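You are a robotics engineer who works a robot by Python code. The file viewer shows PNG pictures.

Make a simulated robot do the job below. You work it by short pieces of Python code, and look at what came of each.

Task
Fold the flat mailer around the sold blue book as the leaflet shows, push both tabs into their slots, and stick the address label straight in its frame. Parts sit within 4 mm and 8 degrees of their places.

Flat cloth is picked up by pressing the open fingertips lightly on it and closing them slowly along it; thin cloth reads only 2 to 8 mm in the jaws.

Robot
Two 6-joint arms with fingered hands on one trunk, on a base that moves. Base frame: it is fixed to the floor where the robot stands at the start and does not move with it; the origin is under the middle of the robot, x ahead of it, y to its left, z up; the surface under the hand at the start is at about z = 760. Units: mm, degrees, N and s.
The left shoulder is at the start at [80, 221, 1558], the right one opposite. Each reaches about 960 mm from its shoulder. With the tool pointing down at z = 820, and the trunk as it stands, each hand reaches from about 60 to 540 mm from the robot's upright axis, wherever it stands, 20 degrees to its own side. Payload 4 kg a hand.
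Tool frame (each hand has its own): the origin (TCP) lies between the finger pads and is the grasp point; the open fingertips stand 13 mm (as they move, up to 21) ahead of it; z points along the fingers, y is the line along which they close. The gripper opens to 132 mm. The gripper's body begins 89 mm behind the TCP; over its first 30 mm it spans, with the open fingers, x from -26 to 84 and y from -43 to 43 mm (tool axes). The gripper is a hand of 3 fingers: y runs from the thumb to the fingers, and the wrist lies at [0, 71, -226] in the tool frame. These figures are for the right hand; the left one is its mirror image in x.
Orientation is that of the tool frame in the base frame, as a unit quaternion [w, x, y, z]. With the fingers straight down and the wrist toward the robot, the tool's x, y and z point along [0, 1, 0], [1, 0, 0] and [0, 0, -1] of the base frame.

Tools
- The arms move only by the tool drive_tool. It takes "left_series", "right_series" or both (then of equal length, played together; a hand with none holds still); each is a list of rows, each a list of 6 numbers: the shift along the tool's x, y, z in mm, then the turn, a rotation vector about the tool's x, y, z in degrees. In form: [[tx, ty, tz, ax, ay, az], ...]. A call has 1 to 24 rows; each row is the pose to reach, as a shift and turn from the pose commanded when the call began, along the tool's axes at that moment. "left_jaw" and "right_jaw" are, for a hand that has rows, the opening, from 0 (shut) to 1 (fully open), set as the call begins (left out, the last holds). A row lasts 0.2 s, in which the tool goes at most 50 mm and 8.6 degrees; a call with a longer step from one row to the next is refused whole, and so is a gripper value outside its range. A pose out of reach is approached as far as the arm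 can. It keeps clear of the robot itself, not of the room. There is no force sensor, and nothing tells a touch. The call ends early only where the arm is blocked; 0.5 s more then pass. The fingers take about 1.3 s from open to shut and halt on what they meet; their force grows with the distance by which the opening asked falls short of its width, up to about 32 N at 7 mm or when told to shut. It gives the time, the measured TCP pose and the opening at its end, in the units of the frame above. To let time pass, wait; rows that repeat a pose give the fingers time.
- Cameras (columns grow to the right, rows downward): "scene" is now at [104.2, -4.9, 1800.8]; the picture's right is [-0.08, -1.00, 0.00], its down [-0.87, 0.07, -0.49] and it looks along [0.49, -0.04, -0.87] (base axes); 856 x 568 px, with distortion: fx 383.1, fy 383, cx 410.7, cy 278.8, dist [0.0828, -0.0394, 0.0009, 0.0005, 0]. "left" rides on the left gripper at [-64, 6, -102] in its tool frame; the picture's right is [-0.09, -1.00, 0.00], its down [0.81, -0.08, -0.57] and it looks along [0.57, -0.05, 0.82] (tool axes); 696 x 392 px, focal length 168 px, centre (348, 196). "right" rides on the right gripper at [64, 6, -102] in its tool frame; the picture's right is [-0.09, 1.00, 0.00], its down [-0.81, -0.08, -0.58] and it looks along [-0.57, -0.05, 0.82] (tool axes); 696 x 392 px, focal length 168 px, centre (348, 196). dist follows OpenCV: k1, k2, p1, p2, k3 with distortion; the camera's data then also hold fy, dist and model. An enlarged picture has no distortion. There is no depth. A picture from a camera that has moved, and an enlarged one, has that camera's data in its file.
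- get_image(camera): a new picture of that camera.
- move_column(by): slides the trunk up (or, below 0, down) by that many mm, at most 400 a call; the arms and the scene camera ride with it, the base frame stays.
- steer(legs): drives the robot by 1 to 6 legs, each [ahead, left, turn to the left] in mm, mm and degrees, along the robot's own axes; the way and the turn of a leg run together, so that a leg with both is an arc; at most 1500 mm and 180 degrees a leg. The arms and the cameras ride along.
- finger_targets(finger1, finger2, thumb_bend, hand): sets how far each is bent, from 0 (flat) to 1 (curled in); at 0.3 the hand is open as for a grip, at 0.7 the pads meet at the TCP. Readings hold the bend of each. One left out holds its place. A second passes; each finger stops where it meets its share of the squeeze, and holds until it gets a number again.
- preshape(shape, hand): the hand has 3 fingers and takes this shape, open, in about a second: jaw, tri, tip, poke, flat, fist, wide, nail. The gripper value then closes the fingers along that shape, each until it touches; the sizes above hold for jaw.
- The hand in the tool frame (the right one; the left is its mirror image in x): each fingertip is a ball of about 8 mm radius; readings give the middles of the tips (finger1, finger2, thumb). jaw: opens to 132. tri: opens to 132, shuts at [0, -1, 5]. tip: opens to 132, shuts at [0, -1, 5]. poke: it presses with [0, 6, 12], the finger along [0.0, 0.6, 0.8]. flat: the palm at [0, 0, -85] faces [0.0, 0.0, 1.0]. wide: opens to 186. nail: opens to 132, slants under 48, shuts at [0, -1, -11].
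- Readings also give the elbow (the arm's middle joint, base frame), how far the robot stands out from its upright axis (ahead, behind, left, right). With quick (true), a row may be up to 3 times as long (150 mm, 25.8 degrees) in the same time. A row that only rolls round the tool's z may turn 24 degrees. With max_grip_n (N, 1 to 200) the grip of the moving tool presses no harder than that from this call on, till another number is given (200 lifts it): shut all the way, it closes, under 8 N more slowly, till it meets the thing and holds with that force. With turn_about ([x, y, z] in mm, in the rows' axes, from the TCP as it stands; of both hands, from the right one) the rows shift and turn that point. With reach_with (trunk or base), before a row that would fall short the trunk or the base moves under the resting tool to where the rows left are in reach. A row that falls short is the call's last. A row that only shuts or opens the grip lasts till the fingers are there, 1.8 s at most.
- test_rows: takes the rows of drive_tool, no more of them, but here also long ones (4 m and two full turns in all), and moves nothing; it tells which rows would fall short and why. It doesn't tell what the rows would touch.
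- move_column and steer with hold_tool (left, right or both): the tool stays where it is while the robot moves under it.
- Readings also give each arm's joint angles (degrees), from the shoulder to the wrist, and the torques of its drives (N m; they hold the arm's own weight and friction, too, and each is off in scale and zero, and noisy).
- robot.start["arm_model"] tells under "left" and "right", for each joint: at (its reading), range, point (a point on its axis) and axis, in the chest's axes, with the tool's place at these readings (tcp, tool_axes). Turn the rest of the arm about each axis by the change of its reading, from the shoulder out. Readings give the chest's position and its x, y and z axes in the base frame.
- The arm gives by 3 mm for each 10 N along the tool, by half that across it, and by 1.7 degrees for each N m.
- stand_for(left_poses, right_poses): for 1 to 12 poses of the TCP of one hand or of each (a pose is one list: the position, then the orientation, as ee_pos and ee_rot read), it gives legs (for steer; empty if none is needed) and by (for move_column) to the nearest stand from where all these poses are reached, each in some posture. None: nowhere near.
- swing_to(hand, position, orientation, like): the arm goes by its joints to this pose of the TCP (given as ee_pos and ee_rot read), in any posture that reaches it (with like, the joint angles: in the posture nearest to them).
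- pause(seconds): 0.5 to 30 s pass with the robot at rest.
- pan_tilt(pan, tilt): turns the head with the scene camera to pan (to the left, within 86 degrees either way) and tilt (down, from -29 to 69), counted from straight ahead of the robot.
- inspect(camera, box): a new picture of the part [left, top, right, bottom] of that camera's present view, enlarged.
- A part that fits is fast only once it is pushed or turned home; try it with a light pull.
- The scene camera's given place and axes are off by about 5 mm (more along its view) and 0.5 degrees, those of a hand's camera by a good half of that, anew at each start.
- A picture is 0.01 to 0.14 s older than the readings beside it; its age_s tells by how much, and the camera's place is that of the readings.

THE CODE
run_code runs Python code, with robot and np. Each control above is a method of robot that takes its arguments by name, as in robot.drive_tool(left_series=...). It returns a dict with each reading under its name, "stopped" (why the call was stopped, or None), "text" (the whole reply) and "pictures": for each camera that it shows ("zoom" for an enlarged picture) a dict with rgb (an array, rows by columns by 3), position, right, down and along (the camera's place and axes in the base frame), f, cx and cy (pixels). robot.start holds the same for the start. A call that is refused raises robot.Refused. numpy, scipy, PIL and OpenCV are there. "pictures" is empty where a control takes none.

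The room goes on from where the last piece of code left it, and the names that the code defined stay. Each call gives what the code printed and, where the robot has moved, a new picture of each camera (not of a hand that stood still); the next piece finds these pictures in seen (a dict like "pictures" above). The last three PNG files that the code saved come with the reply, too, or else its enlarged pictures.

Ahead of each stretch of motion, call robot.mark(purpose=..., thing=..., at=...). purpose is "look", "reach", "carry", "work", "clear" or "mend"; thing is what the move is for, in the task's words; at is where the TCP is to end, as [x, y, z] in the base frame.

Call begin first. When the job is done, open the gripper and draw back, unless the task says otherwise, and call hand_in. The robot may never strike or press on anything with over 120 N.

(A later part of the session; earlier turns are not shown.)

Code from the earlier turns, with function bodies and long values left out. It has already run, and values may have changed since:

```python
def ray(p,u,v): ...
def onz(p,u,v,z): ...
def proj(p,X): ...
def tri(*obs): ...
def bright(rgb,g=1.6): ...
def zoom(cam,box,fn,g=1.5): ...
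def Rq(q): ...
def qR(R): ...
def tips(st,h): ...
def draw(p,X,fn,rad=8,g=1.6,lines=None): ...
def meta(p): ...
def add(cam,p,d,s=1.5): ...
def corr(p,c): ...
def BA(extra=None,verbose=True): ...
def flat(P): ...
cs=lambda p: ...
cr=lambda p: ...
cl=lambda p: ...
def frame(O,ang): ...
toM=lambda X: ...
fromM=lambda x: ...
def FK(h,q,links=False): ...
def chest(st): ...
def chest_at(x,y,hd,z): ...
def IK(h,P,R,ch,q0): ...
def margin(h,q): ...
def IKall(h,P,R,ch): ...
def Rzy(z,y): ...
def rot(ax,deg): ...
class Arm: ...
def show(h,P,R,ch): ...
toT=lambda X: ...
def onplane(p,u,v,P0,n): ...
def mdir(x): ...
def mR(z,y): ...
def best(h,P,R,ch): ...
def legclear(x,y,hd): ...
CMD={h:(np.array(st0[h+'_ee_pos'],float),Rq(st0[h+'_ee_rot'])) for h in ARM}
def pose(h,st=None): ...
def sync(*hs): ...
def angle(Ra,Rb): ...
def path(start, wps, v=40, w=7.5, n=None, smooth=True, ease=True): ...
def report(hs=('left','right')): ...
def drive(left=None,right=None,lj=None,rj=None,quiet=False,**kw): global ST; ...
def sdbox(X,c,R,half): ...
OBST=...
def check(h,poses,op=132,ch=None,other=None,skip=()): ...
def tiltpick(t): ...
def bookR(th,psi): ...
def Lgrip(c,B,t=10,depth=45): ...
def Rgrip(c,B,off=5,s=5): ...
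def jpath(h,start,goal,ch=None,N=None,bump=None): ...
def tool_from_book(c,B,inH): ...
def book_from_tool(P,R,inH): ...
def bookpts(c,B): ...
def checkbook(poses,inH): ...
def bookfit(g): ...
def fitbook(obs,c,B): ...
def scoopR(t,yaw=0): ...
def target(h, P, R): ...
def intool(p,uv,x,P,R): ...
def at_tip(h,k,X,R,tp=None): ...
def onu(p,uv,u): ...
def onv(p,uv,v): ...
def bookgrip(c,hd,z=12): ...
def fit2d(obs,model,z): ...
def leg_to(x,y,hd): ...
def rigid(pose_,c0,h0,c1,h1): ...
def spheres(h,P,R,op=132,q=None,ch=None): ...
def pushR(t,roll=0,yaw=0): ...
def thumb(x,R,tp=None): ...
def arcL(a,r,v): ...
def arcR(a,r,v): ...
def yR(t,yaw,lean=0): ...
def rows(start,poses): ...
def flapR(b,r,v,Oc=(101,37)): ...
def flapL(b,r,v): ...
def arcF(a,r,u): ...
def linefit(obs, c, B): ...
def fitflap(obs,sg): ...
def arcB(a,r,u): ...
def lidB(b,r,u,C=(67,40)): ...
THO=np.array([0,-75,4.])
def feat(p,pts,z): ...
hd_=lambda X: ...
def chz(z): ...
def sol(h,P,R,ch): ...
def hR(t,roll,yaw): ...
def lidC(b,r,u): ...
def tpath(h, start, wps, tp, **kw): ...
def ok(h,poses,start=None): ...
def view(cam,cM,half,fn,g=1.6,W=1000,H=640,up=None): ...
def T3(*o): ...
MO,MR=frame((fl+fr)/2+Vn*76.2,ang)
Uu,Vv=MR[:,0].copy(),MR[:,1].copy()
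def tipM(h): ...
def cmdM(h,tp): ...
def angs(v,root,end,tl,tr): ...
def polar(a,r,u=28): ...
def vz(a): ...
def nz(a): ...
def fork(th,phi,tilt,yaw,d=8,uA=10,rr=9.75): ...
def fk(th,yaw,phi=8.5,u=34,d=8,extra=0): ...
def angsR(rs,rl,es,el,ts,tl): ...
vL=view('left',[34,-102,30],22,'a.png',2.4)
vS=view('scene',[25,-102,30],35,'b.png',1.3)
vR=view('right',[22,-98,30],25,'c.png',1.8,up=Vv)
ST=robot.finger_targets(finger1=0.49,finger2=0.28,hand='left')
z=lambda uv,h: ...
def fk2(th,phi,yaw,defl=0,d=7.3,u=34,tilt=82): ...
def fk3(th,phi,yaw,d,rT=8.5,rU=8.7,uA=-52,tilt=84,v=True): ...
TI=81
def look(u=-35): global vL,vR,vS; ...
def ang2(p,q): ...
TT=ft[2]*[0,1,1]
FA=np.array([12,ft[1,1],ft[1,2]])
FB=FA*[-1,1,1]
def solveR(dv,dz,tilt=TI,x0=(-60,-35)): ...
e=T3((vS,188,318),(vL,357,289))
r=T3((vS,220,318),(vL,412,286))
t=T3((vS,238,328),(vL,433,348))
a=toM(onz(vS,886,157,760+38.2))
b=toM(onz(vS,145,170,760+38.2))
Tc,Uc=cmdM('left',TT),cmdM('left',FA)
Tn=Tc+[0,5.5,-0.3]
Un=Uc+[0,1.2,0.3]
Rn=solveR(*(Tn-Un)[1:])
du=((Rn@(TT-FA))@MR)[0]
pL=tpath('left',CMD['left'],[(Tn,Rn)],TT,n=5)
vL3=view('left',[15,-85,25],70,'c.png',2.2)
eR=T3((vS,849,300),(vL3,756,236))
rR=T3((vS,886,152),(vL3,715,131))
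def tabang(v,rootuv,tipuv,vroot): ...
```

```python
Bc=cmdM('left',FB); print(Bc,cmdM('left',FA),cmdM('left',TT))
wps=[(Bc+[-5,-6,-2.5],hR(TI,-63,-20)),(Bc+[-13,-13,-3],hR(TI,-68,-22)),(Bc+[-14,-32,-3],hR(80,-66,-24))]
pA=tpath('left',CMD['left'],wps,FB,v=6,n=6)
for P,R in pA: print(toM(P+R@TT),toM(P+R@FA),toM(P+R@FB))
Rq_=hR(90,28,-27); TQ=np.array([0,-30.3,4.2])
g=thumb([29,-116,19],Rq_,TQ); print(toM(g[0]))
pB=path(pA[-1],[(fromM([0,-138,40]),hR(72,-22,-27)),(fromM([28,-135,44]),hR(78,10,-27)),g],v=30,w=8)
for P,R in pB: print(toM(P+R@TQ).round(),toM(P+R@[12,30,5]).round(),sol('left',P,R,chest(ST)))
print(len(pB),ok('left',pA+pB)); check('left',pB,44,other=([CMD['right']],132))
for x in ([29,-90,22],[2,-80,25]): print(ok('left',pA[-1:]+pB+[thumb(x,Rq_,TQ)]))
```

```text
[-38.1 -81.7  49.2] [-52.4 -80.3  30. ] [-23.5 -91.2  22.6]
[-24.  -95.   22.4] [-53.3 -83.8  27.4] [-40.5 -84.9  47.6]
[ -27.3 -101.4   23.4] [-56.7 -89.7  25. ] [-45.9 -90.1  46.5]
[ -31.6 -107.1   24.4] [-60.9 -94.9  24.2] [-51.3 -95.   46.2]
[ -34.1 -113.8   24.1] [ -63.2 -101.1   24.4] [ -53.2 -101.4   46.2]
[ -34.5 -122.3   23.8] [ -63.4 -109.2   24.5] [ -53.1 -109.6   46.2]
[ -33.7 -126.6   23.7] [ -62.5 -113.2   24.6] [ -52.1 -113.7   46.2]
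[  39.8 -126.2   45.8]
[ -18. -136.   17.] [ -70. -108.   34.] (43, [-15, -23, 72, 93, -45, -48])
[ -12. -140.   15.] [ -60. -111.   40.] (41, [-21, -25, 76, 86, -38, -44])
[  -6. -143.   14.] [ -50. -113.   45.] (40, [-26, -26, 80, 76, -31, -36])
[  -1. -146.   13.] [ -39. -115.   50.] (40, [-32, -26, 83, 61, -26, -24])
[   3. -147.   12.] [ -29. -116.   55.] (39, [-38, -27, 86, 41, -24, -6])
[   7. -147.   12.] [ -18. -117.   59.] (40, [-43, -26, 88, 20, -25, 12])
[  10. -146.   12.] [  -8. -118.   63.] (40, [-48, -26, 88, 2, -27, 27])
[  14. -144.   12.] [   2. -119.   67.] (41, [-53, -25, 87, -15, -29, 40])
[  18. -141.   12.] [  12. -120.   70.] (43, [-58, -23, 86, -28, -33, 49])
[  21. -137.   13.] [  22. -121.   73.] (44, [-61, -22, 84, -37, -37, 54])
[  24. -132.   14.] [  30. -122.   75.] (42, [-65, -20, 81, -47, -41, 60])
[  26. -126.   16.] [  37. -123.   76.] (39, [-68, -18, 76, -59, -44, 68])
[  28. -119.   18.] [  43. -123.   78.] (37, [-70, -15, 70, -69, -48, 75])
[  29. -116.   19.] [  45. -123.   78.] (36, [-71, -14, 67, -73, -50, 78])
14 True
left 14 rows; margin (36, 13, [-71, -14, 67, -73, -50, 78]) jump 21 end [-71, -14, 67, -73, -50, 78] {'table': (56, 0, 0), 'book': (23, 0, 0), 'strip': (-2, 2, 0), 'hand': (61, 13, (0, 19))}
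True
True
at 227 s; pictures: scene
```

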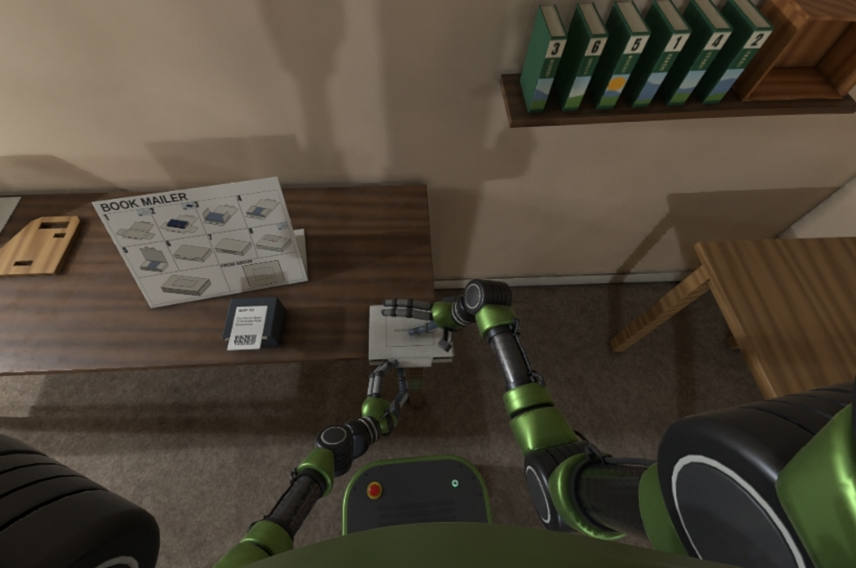

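```python
OBST['strip']=(fromM([2,-83,31]),MR.copy(),np.array([54,12,8.]))
robot.mark(purpose='reach',thing='tabs',at=pB[-1][0].tolist())
drive(left=pA)
assert not ST['stopped']
drive(left=pB,lj=0.335); print(ST['left_joint torques'])
print(toM(tips(ST,'left')),ST['left_fingertips'],'holder',tipM('right'))
vL=view('left',[25,-88,25],55,'a.png',2.4)
vR=view('right',[-20,-85,33],55,'c.png',1.8,up=Vv)
vS=view('scene',[0,-85,35],115,'b.png',1.3)
```

```text
left M [ -45.9 -122.6   31. ] err(M) [1.6 1.5 0.6] ang 0.2 w 10.4 q [-14, -23, 70, 97, -48, -50]
t 228.9 stopped None chest [-111.8, -23.7, 1479.3]
left M [  42.8 -125.5   45.5] err(M) [ 3.   0.7 -0.3] ang 0.4 w 42.6 q [-73, -14, 66, -73, -51, 78]
t 232.2 stopped None chest [-111.9, -24.0, 1479.3]
[-0.02, 2.5, 0.3, 6.84, -0.6, -0.22, 0.15]
[[  67.3 -132.5   66.4]
 [  48.  -122.4   78.2]
 [  31.8 -114.8   18. ]] [[-12.3, 30.1, 5.1], [12.4, 30.4, 5.2], [0.2, -31.2, 4.4]] holder [ 7.3 -6.2 50.2]
at 232 s; pictures: scene, left, a.png, c.png, b.png
```

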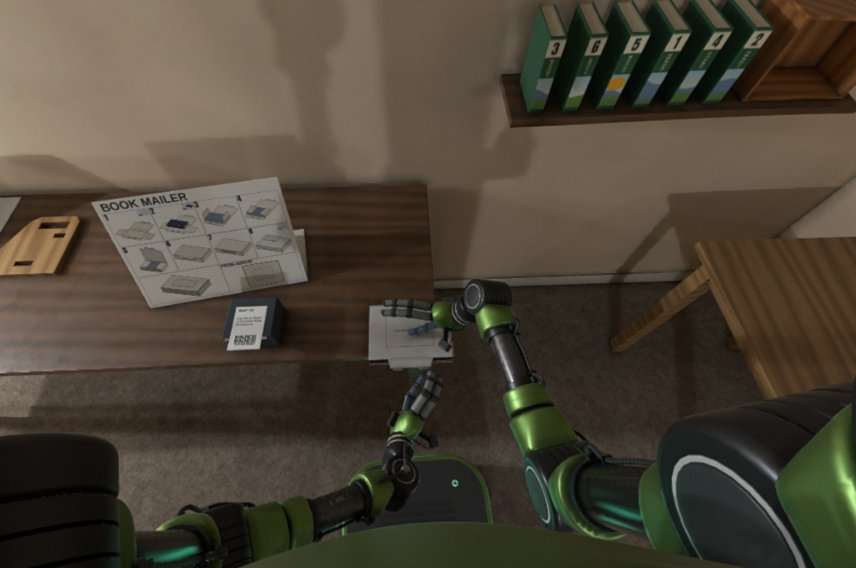

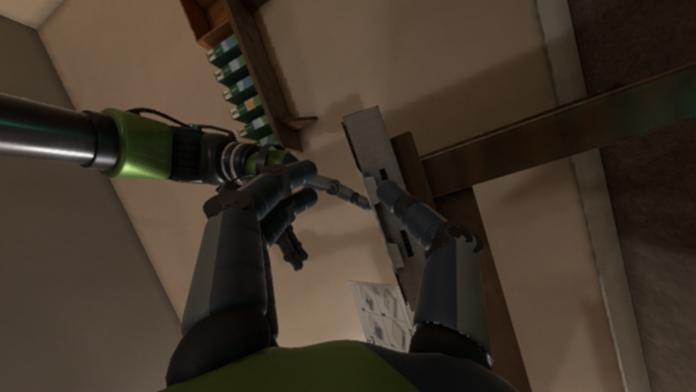

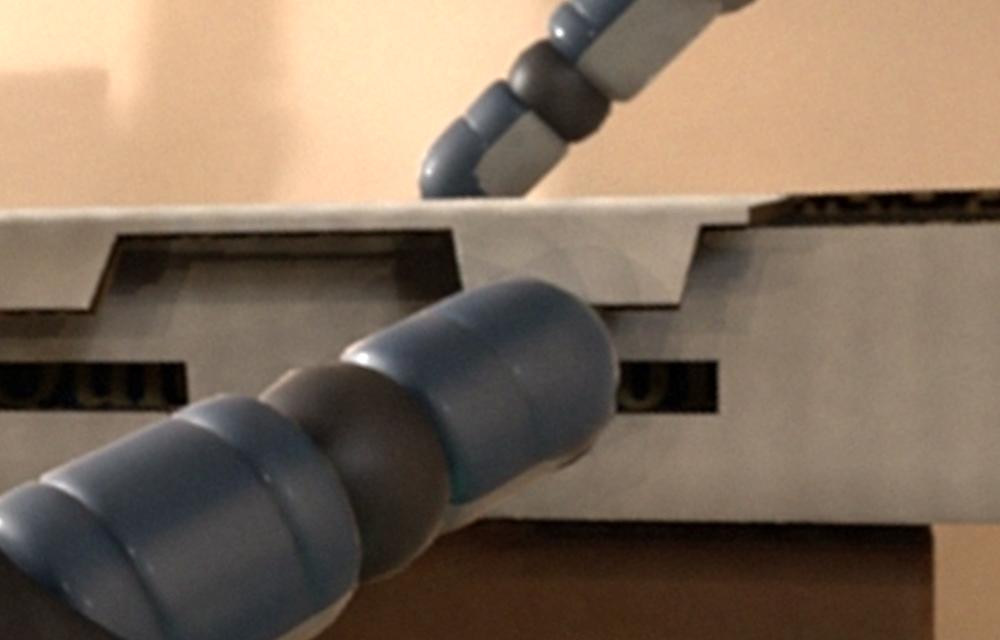

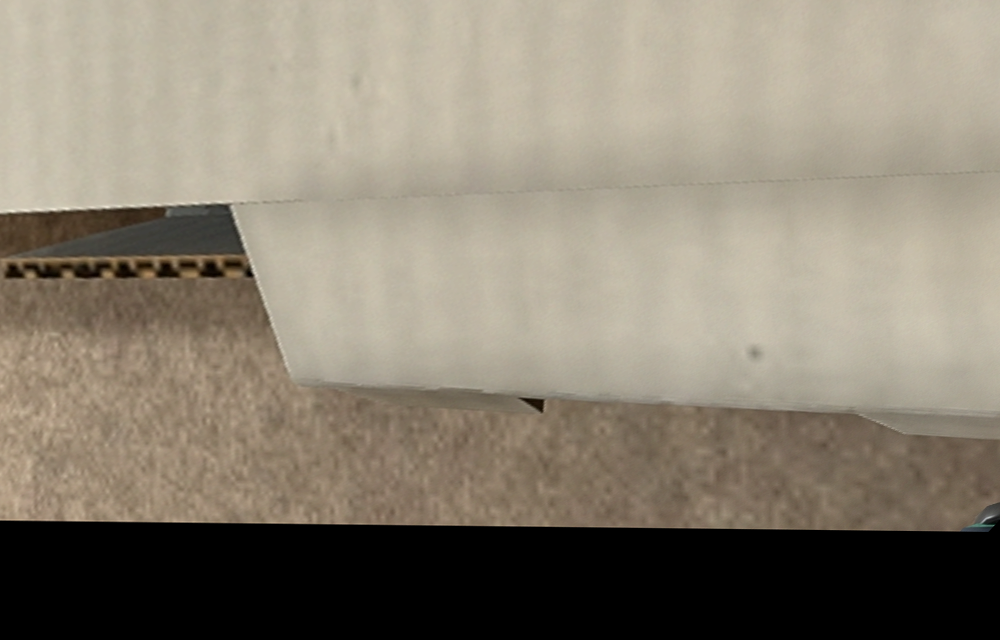

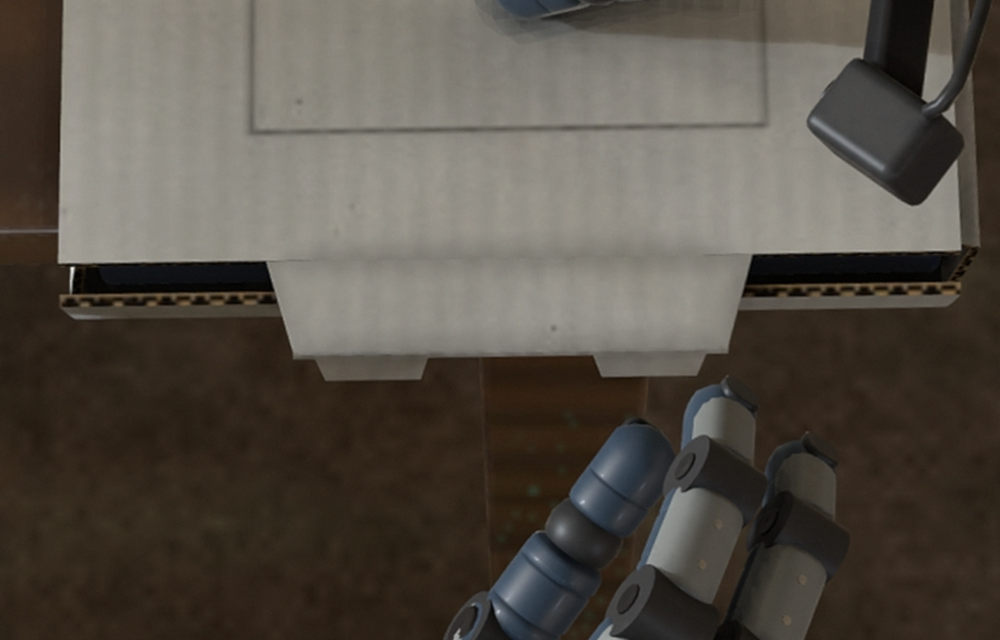

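```python
rR=T3((vS,751,253),(vL,789,193)); eR=T3((vS,728,352),(vL,748,224)); tr=T3((vS,706,353),(vL,701,226)); tt=T3((vS,699,375),(vL,681,304))
print(rR,eR,tr,tt,'strip',ang2(rR[0],eR[0]),'tab',ang2(tr[0],tt[0]))
tr=T3((vS,430,357),(vL,116,236)); tt=T3((vS,423,379),(vL,89,309)); print(tr,tt,ang2(tr[0],tt[0]))
print('seam',onv(vL,(748,206),eR[0][1]))
print('thumb',T3((vS,634,457),(vL,525,372)))
wT=toM(onz(vS,860,296,760+34.5)); wB=toM(onz(vS,860,307,760+1)); print('wall top/bottom',wT,wB,'L',toM(onz(vS,160,305,760+34.5)),toM(onz(vS,160,317,760+1)))
print('slot',onv(vL,(718,360),-74.5),onv(vL,(718,413),-73.3),'left',onv(vL,(187,362),-75.5),onv(vL,(187,411),-74.3),'wall bottom',onv(vL,(900,523),-71),'top',onv(vL,(900,221),-77.5))
print('lid corners',toM(onz(vS,59,263,760+38.5)),toM(onz(vS,959,251,760+38.5)))
```

```text
(array([ 57.3, -70.7,  40.5]), [0.4, 0.4]) (array([ 52.1, -92.7,  34.7]), [0.2, 0.2]) (array([ 47.2, -92.9,  34.6]), [0.1, 0.1]) (array([ 45.5, -95.7,  26.3]), [0.4, 0.4]) strip (14.7, 22.8) tab (71.2, 8.7)
(array([-16.6, -93.9,  34.4]), [0.5, 0.5]) (array([-18.4, -96.7,  26.2]), [0.5, 0.5]) (71.0, 8.7)
seam [ 51.9 -92.7  36.6]
thumb (array([  31.2, -113.4,   19.4]), [0.3, 0.3])
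wall top/bottom [ 82.9 -79.3  34.5] [ 85.6 -71.2   1. ] L [-78.4 -81.   34.5] [-81.4 -73.3   1. ]
slot [ 48.5 -74.5  20.6] [ 48.5 -73.3  14.4] left [-16.1 -75.5  20.4] [-16.5 -74.3  14.4] wall bottom [ 69.3 -71.    1.7] top [ 68.9 -77.5  36.3]
lid corners [-101.5  -72.1   38.5] [105.6 -69.7  38.5]
at 232 s; pictures: none, as the robot has not moved
```

```python
print(cmdM('left',TQ),tipM('left'))
o=np.array([-1.5,0,0])
wps=[(o+[31,-105,20.2],Rq_,6),(o+[31,-101,20.8],Rq_),(o+[31,-95,20.2],Rq_),(o+[31,-90,21],Rq_),(o+[31,-87.5,23],Rq_)]
pL=tpath('left',CMD['left'],wps,TQ,v=2.5,n=9)
for P,R in pL: print(toM(P+R@TQ))
pR=path(CMD['right'],[(CMD['right'][0]+[0,0,-1.5],CMD['right'][1])],n=2)
robot.mark(purpose='work',thing='tabs',at=pL[-1][0].tolist())
drive(left=pL,right=pR); print(ST['left_joint torques'])
def look2():
    global vL,vR,vS
    print('thumb',tipM('left'),ST['left_fingertips'][2],'holder',tipM('right'))
    vL=view('left',[25,-85,25],55,'a.png',2.4)
    vS=view('scene',[0,-85,35],115,'b.png',1.3)
look2()
```

```text
[  29. -116.   19.] [  31.8 -114.8   18. ]
[  29.2 -111.4   19.5]
[  29.5 -105.2   20.2]
[  29.5 -102.2   20.7]
[ 29.5 -99.5  20.7]
[ 29.5 -96.6  20.3]
[ 29.5 -93.7  20.3]
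[ 29.5 -90.9  20.8]
[ 29.5 -88.4  22. ]
[ 29.5 -87.5  23. ]
left M [ 42.2 -98.1  49.4] err(M) [ 2.  -0.4 -0.4] ang 0.4 w 44.8 q [-65, -13, 67, -74, -45, 74]
right M [-16.9  -5.4 120.8] err(M) [1.4 4.2 8.3] ang 1.1 w 131.9 q [-7, -2, 86, 26, -77, -78]
t 234.6 stopped None chest [-113.5, -23.0, 1478.4]
[-0.06, 3.57, 0.38, 9.17, -0.82, -0.5, 0.19]
thumb [ 31. -87.  20.] [-0.4, -33.0, 4.7] holder [ 6.8 -6.8 50.5]
at 235 s; pictures: scene, left, a.png, b.png
```

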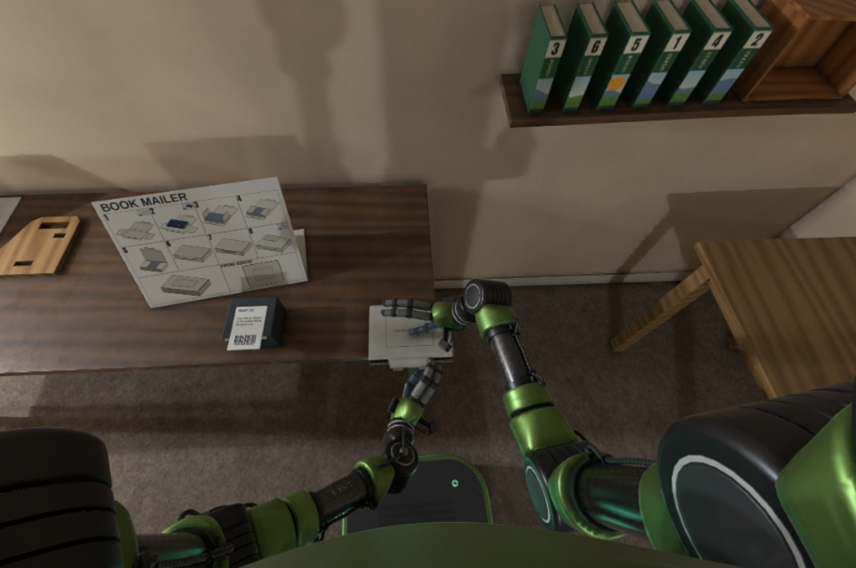

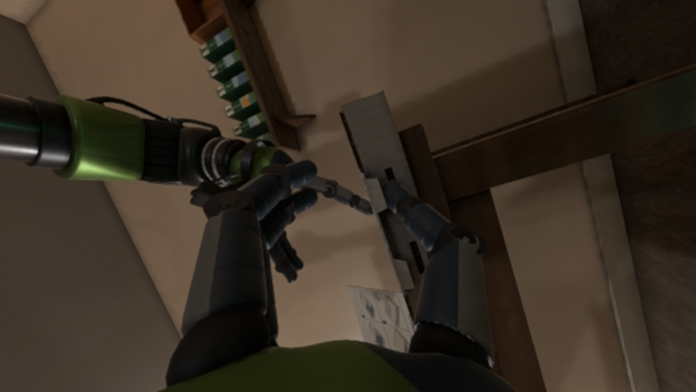

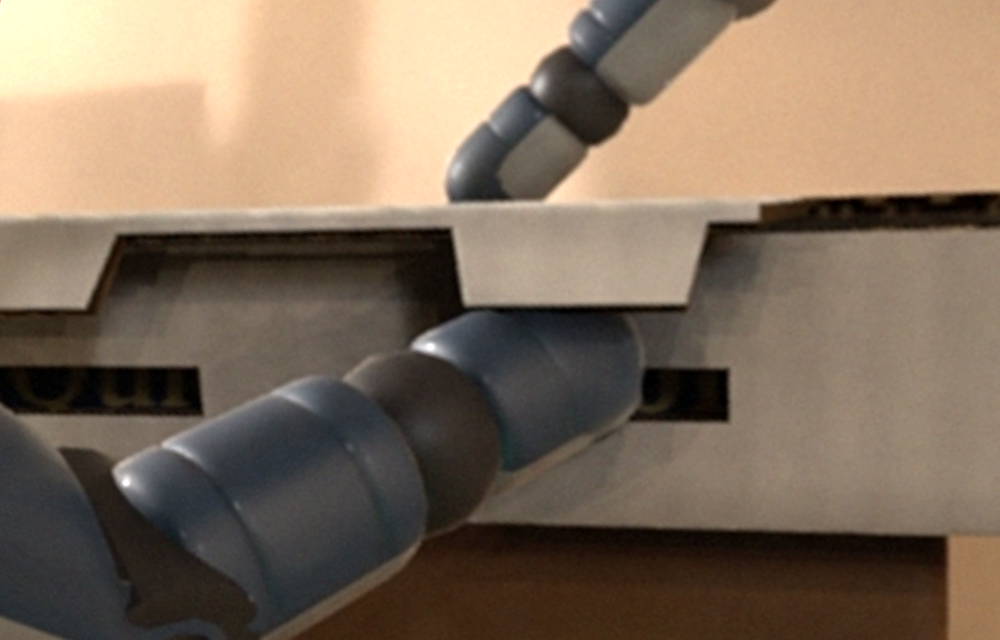

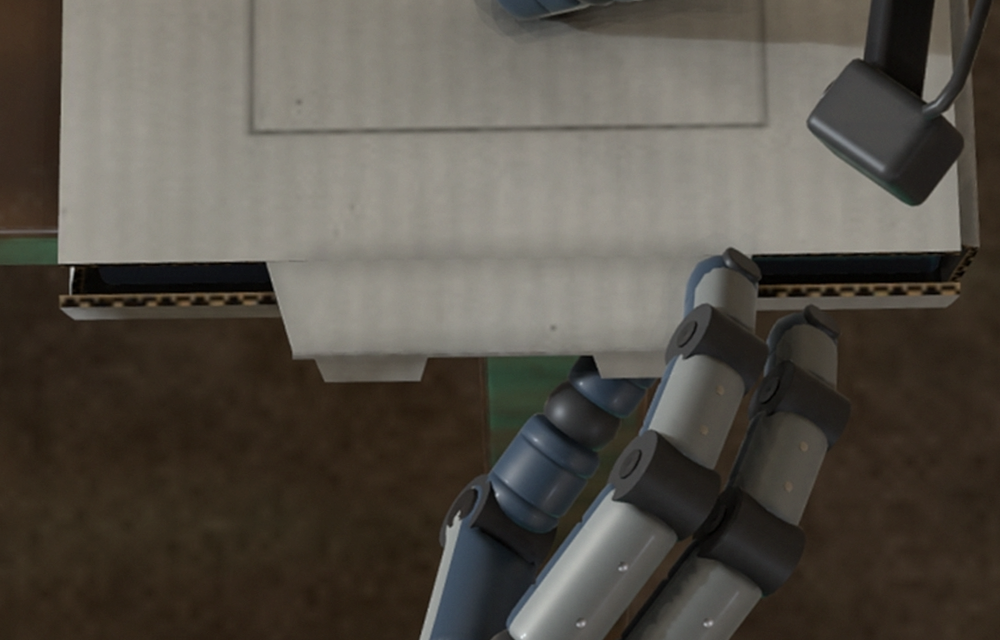

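```python
wps=[(o+[31,-91,17],Rq_),(o+[31,-100,16],Rq_),(o+[31,-108,19.5],Rq_),(o+[31,-107.5,26],Rq_)]
pL=tpath('left',CMD['left'],wps,TQ,v=5,n=8)
robot.mark(purpose='mend',thing='tabs',at=pL[-1][0].tolist())
drive(left=pL); print(ST['left_joint torques'])
look2()
```

```text
left M [  42.9 -117.7   52.4] err(M) [ 2.7  0.  -0.4] ang 0.3 w 44.3 q [-70, -14, 69, -72, -49, 76]
t 236.8 stopped None chest [-113.7, -22.7, 1478.5]
[0.62, 1.83, 0.42, 7.11, -0.63, -0.27, 0.12]
thumb [  31.6 -107.9   23.8] [-0.5, -32.1, 3.5] holder [ 8.9 -7.2 50.3]
at 237 s; pictures: scene, left, a.png, b.png
```

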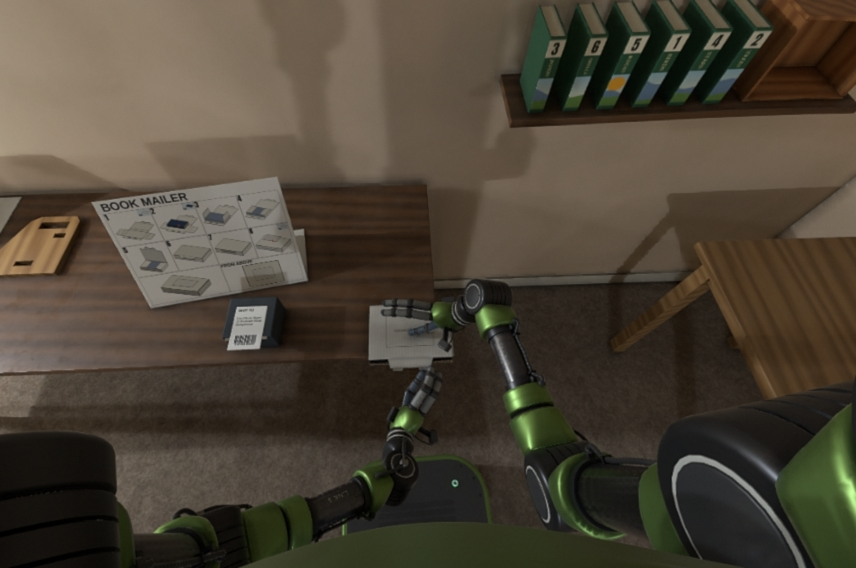

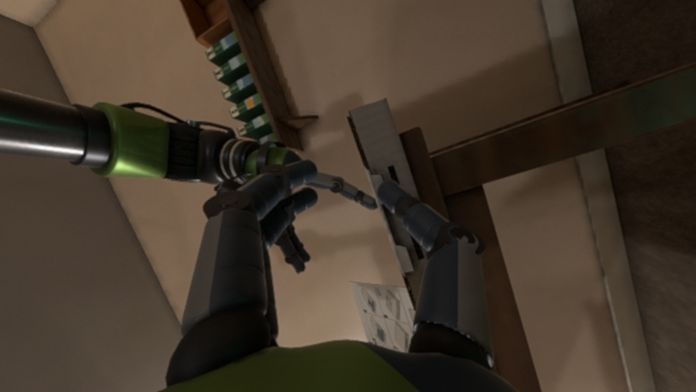

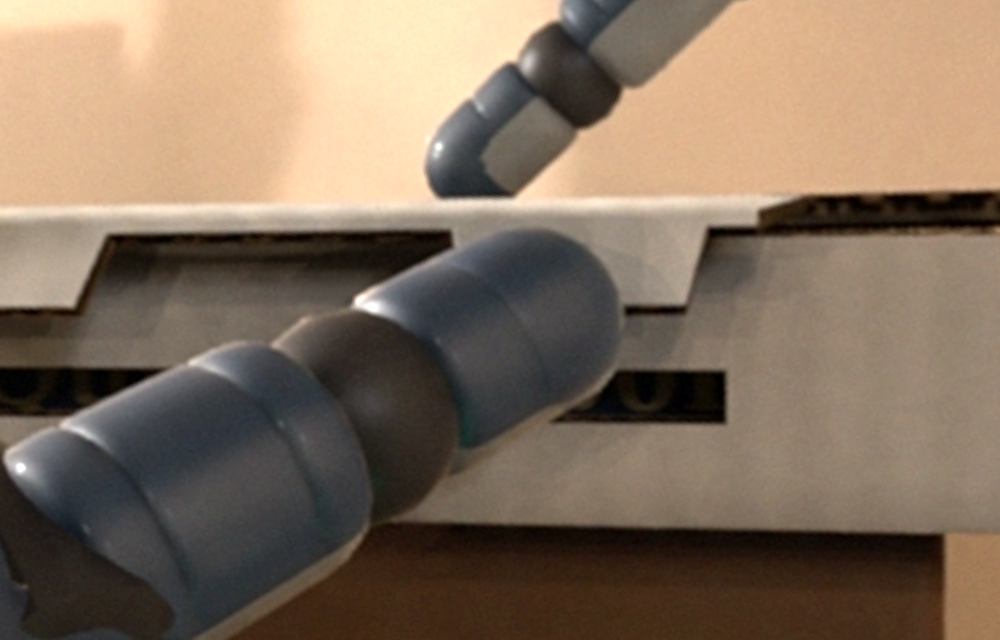

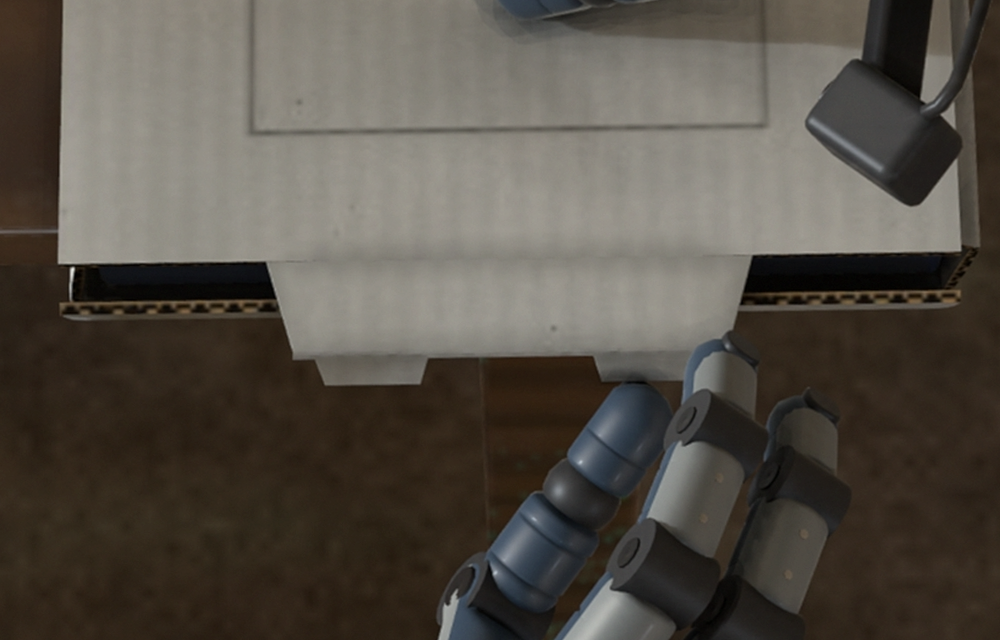

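```python
wps=[(o+[31,-104.5,25],Rq_),(o+[31,-98.5,23.4],Rq_),(o+[31,-92.8,23.2],Rq_),(o+[31,-89.5,24.6],Rq_)]
pL=tpath('left',CMD['left'],wps,TQ,v=2.5,n=8)
robot.mark(purpose='work',thing='tabs',at=pL[-1][0].tolist())
drive(left=pL); print(ST['left_joint torques'])
look2()
```

```text
left M [  41.2 -103.7   49. ] err(M) [ 1.  -4.  -2.4] ang 0.9 w 43.1 q [-66, -14, 68, -73, -46, 74]
t 238.8 stopped None chest [-113.1, -23.2, 1478.5]
[2.87, 4.67, 0.49, 9.72, -0.99, -1.79, 0.52]
thumb [ 30.9 -94.   22.2] [-0.2, -30.0, 4.1] holder [ 8.6 -6.  50.3]
at 239 s; pictures: scene, left, a.png, b.png
```

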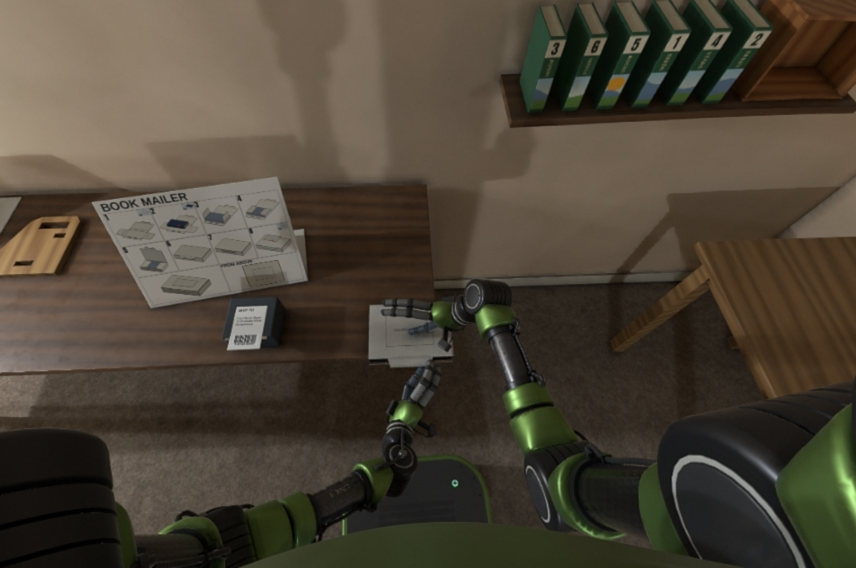

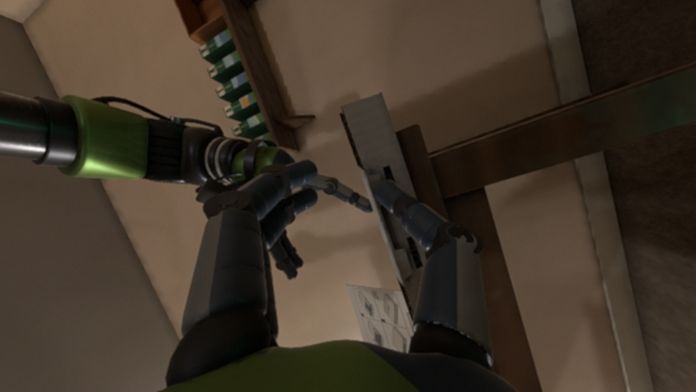

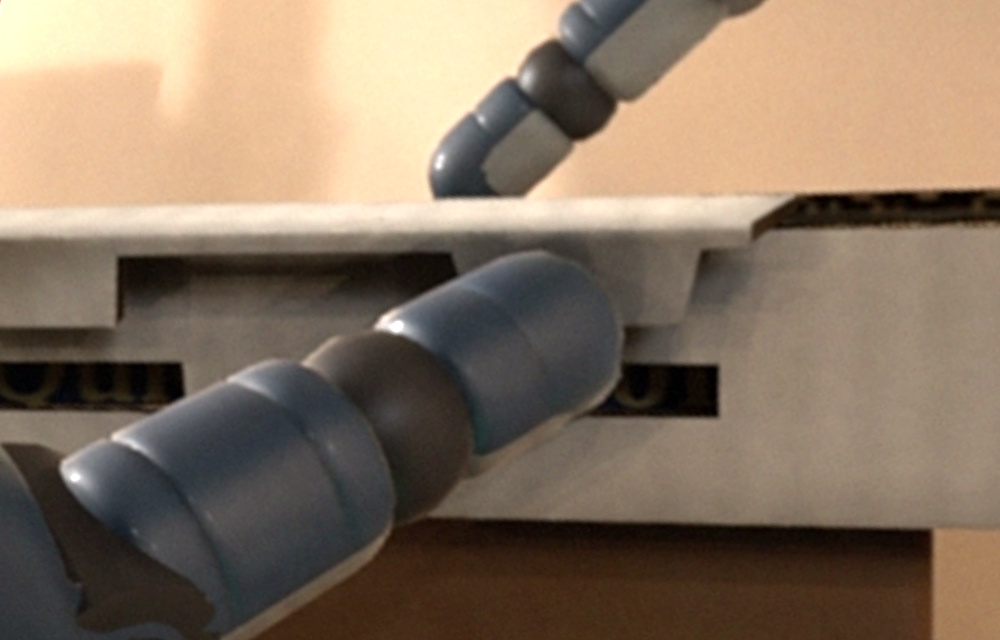

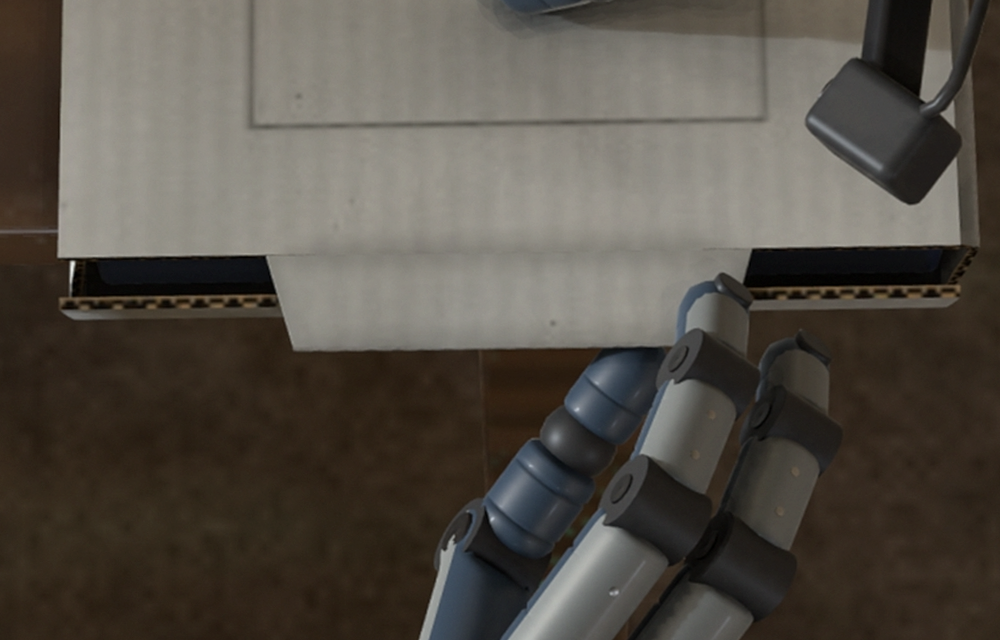

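```python
def tabang(v,rootuv,tipuv,vroot,du):
    r=onv(v,rootuv,vroot); best=None
    for a in np.arange(40,200,0.5):
        t=r+8.75*vz(a)+[du,0,0]; e=np.linalg.norm(proj(v,fromM(t))[0]-tipuv)
        if best is None or e<best[0]: best=(round(float(e),1),float(a),t)
    return r,best
kv=toM(onz(vS,450,350,760+33.5)); print('seam',kv)
print('root',onv(vL,(792,195),-69.6),'seamR',onv(vL,(752,231),kv[1]+0.4),ang2(onv(vL,(792,195),-69.6),onv(vL,(752,231),kv[1]+0.4)))
print(tabang(vL,(118,256),(115,327),kv[1],-2))
print(tabang(vL,(701,249),(683,323),kv[1]+0.4,-2))
print('thumb',onv(vL,(533,341),-93.3))
```

```text
seam [-11.5 -91.7  33.5]
root [ 57.1 -69.6  39.7] seamR [ 52.1 -91.3  34. ] (14.8, 22.5)
(array([-16.7, -91.7,  32.1]), (1.8, 114.0, array([-18.7, -88.2,  24.1])))
(array([ 47. , -91.3,  32.2]), (0.4, 120.5, array([ 45. , -86.9,  24.7])))
thumb [ 29.9 -93.3  22.8]
at 239 s; pictures: none, as the robot has not moved
```

```python
pL=tpath('left',CMD['left'],[(o+[31,-86.6,27.6],Rq_)],TQ,n=3)
drive(left=pL); print(ST['left_joint torques'])
look2()
```

```text
left M [  40.5 -100.9   51.7] err(M) [ 0.2 -4.1 -2.7] ang 0.9 w 44.1 q [-66, -14, 68, -73, -45, 73]
t 240.0 stopped None chest [-112.8, -23.3, 1478.5]
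[3.12, 4.44, 0.38, 11.93, -0.85, -2.11, 0.6]
thumb [ 29.2 -90.4  23.2] [0.1, -32.1, 4.4] holder [ 7.6 -6.7 49.6]
at 240 s; pictures: scene, a.png, b.png
```

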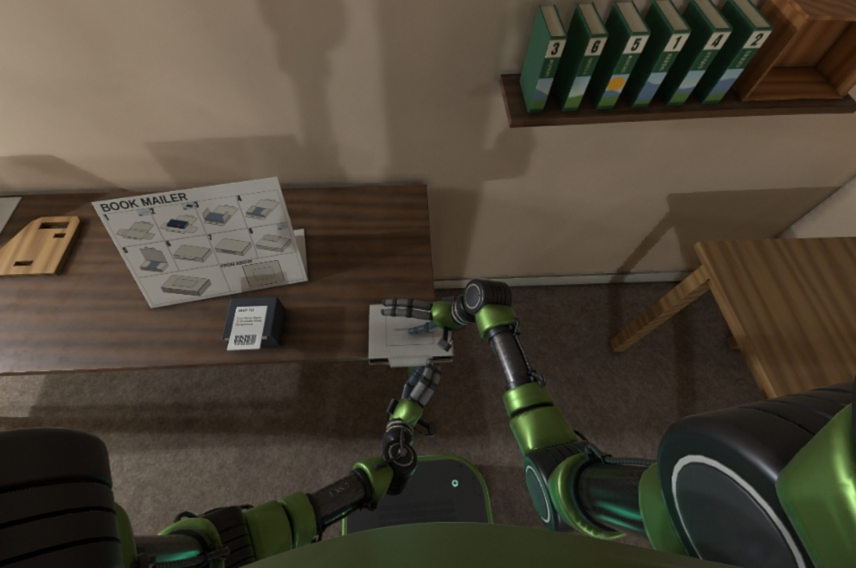

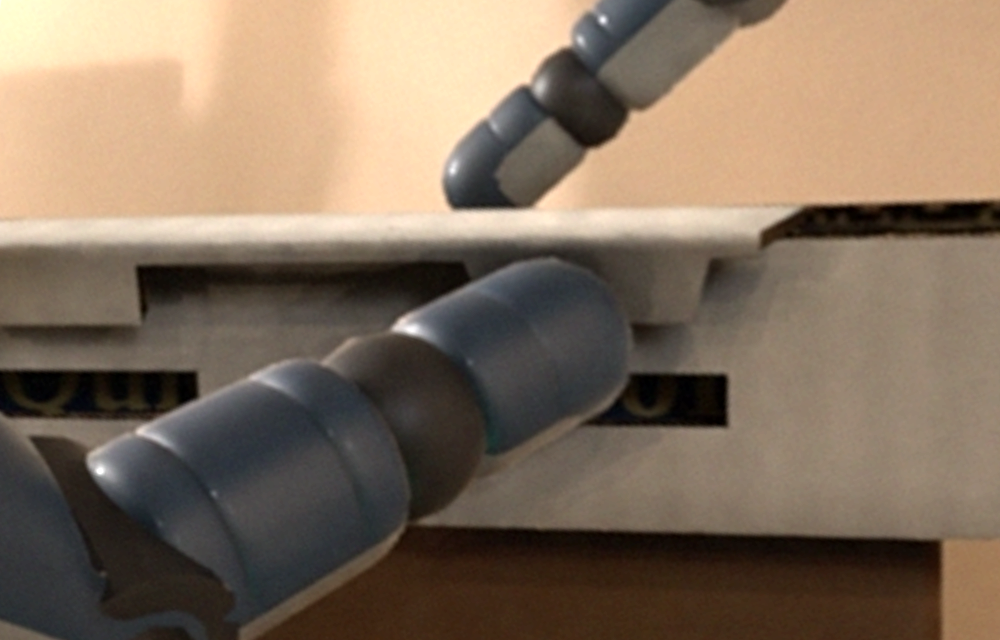

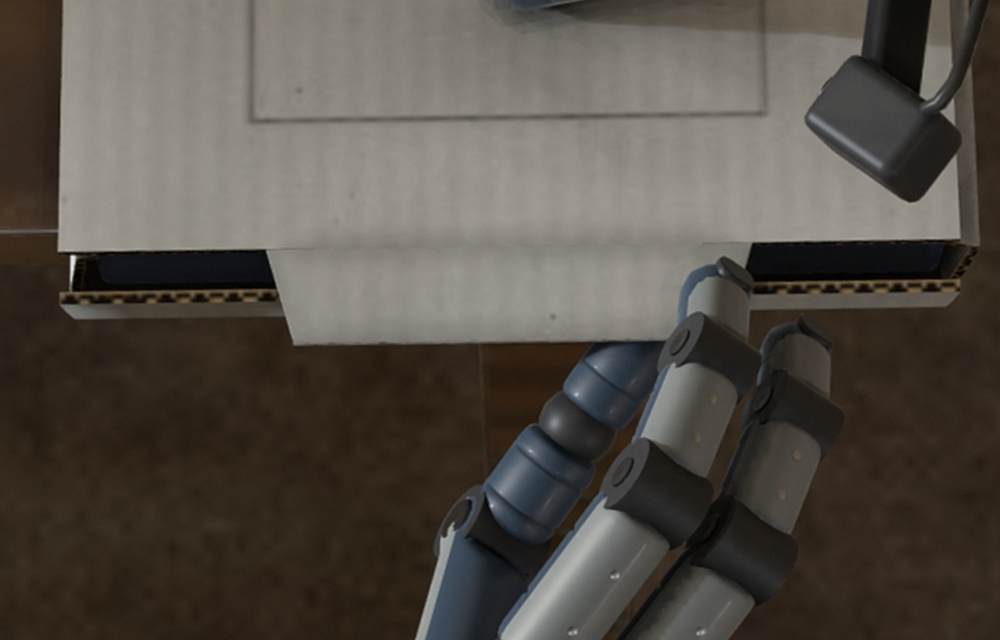

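```python
kv=toM(onz(vS,450,343,760+34)); print('seam',kv)
rv=toM(onz(vS,751,242,760+40)); print(rv)
print('root',onv(vL,(803,207),rv[1]),'seamR',onv(vL,(762,242),kv[1]+0.4),ang2(onv(vL,(803,207),rv[1]),onv(vL,(762,242),kv[1]+0.4)))
print(tabang(vL,(137,265),(141,324),kv[1],-2))
print(tabang(vL,(711,258),(692,322),kv[1]+0.4,-2))
```

```text
seam [-11.5 -90.2  34. ]
[ 57.8 -67.9  40. ]
root [ 58.3 -67.9  38.3] seamR [ 53.1 -89.8  33. ] (13.5, 22.5)
(array([-15.4, -90.2,  31.1]), (2.9, 128.5, array([-17.4, -84.8,  24.3])))
(array([ 48. , -89.8,  31.4]), (1.1, 130.5, array([ 46. , -84.1,  24.8])))
at 240 s; pictures: none, as the robot has not moved
```

```python
pL=tpath('left',CMD['left'],[(o+[31,-85.4,30.6],Rq_)],TQ,n=3)
drive(left=pL); print(ST['left_joint torques'])
look2()
```

```text
left M [ 40.7 -99.7  53.4] err(M) [ 0.4 -4.1 -4. ] ang 1.1 w 45.4 q [-65, -14, 69, -72, -45, 72]
t 241.2 stopped None chest [-112.9, -23.5, 1478.5]
[2.87, 6.17, 0.48, 12.35, -1.34, -2.53, 0.76]
thumb [ 28.9 -89.3  24.8] [0.5, -32.4, 4.2] holder [ 5.  -6.3 48.7]
at 241 s; pictures: scene, a.png, b.png
```

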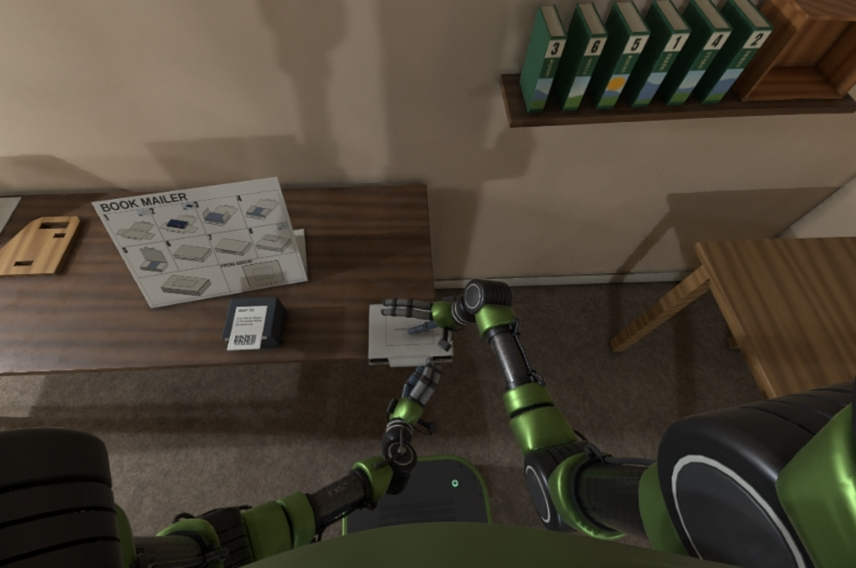

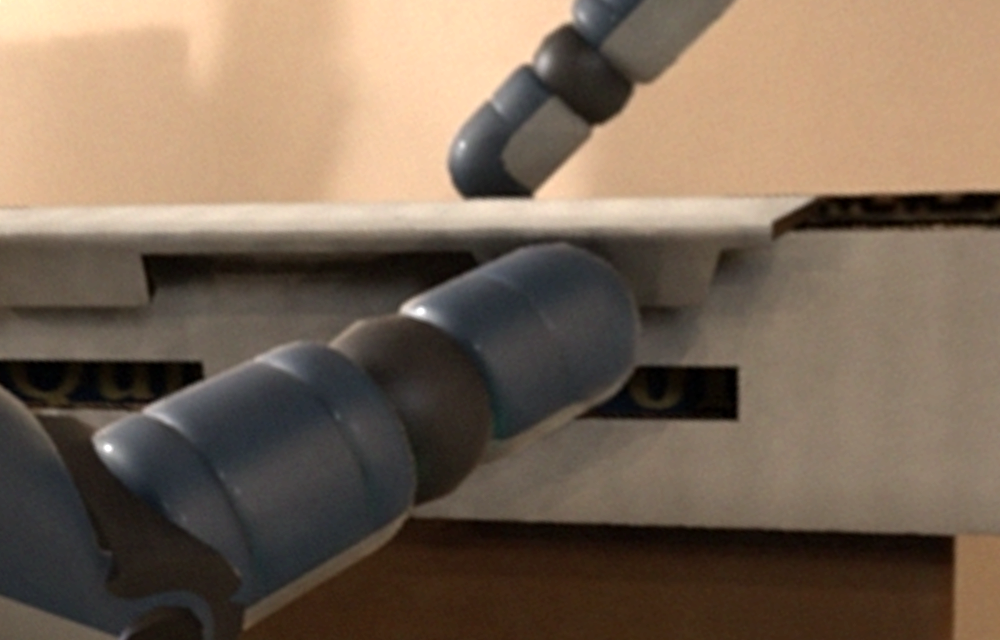

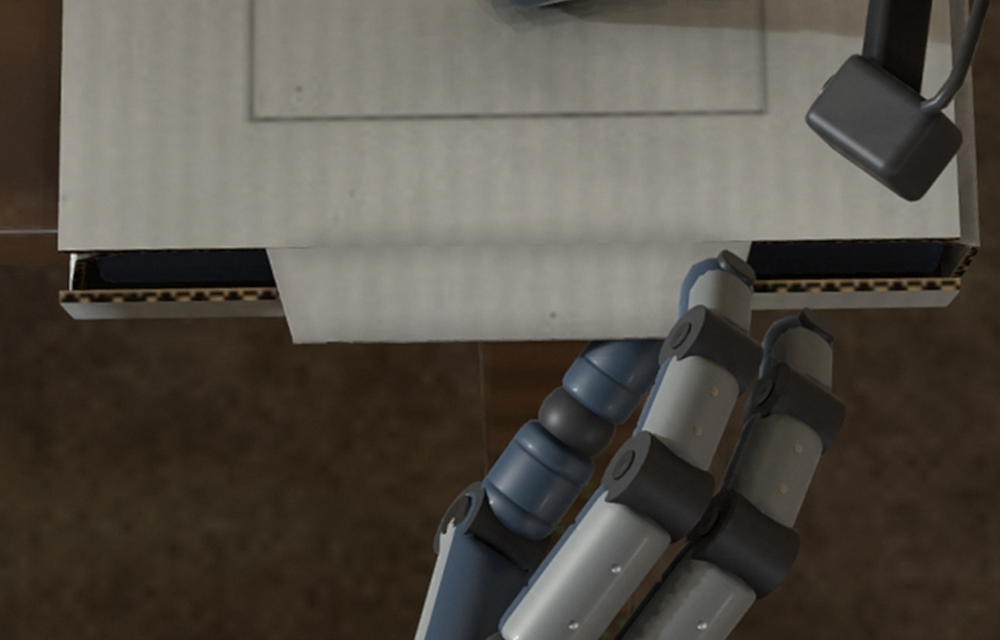

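```python
wps=[(o+[30,-92,22],Rq_),(o+[22,-97,17],Rq_),(o+[7,-93,15.5],Rq_),(o+[3.5,-85,15],Rq_),(o+[3.5,-80.5,15],Rq_,2.5)]
pL=tpath('left',CMD['left'],wps,TQ,v=7,n=9)
assert ok('left',pL) is True
robot.mark(purpose='mend',thing='mailer lid',at=pL[-1][0].tolist())
drive(left=pL); print(ST['left_joint torques'])
print(cmdM('right',THO),tipM('right'))
P,R=CMD['right']
pR=path(CMD['right'],[(P+mdir([0,-2,2.3]),R),(P+mdir([0,-6,2.8]),R)],n=5)
drive(right=pR); print(ST['right_joint torques'])
def look2():
    global vL,vR,vS
    print('thumb',tipM('left'),ST['left_fingertips'][2],'holder',tipM('right'))
    vL=view('left',[15,-85,25],60,'a.png',2.4)
    vS=view('scene',[0,-85,35],115,'b.png',1.3)
look2()
```

```text
left M [ 11.9 -93.8  39.6] err(M) [-0.8 -3.1 -2.2] ang 0.8 w 42.3 q [-59, -15, 67, -78, -40, 75]
t 243.5 stopped None chest [-113.4, -23.1, 1478.5]
[2.82, 4.33, 0.04, 10.3, -0.43, -2.15, 0.55]
[  5.9 -12.3  41.5] [ 5.1 -6.9 48.8]
right M [-18.4 -12.3 122.4] err(M) [-0.   3.4  7.1] ang 1.6 w 133.3 q [-8, -3, 88, 27, -76, -78]
t 245.1 stopped None chest [-113.3, -22.8, 1478.5]
[-1.56, -2.82, 0.01, 0.56, -1.88, -2.52, -0.29]
thumb [  3.  -85.1  15. ] [-0.3, -29.7, 3.6] holder [  7.5 -13.5  49.7]
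at 245 s; pictures: scene, right, left, a.png, b.png
```

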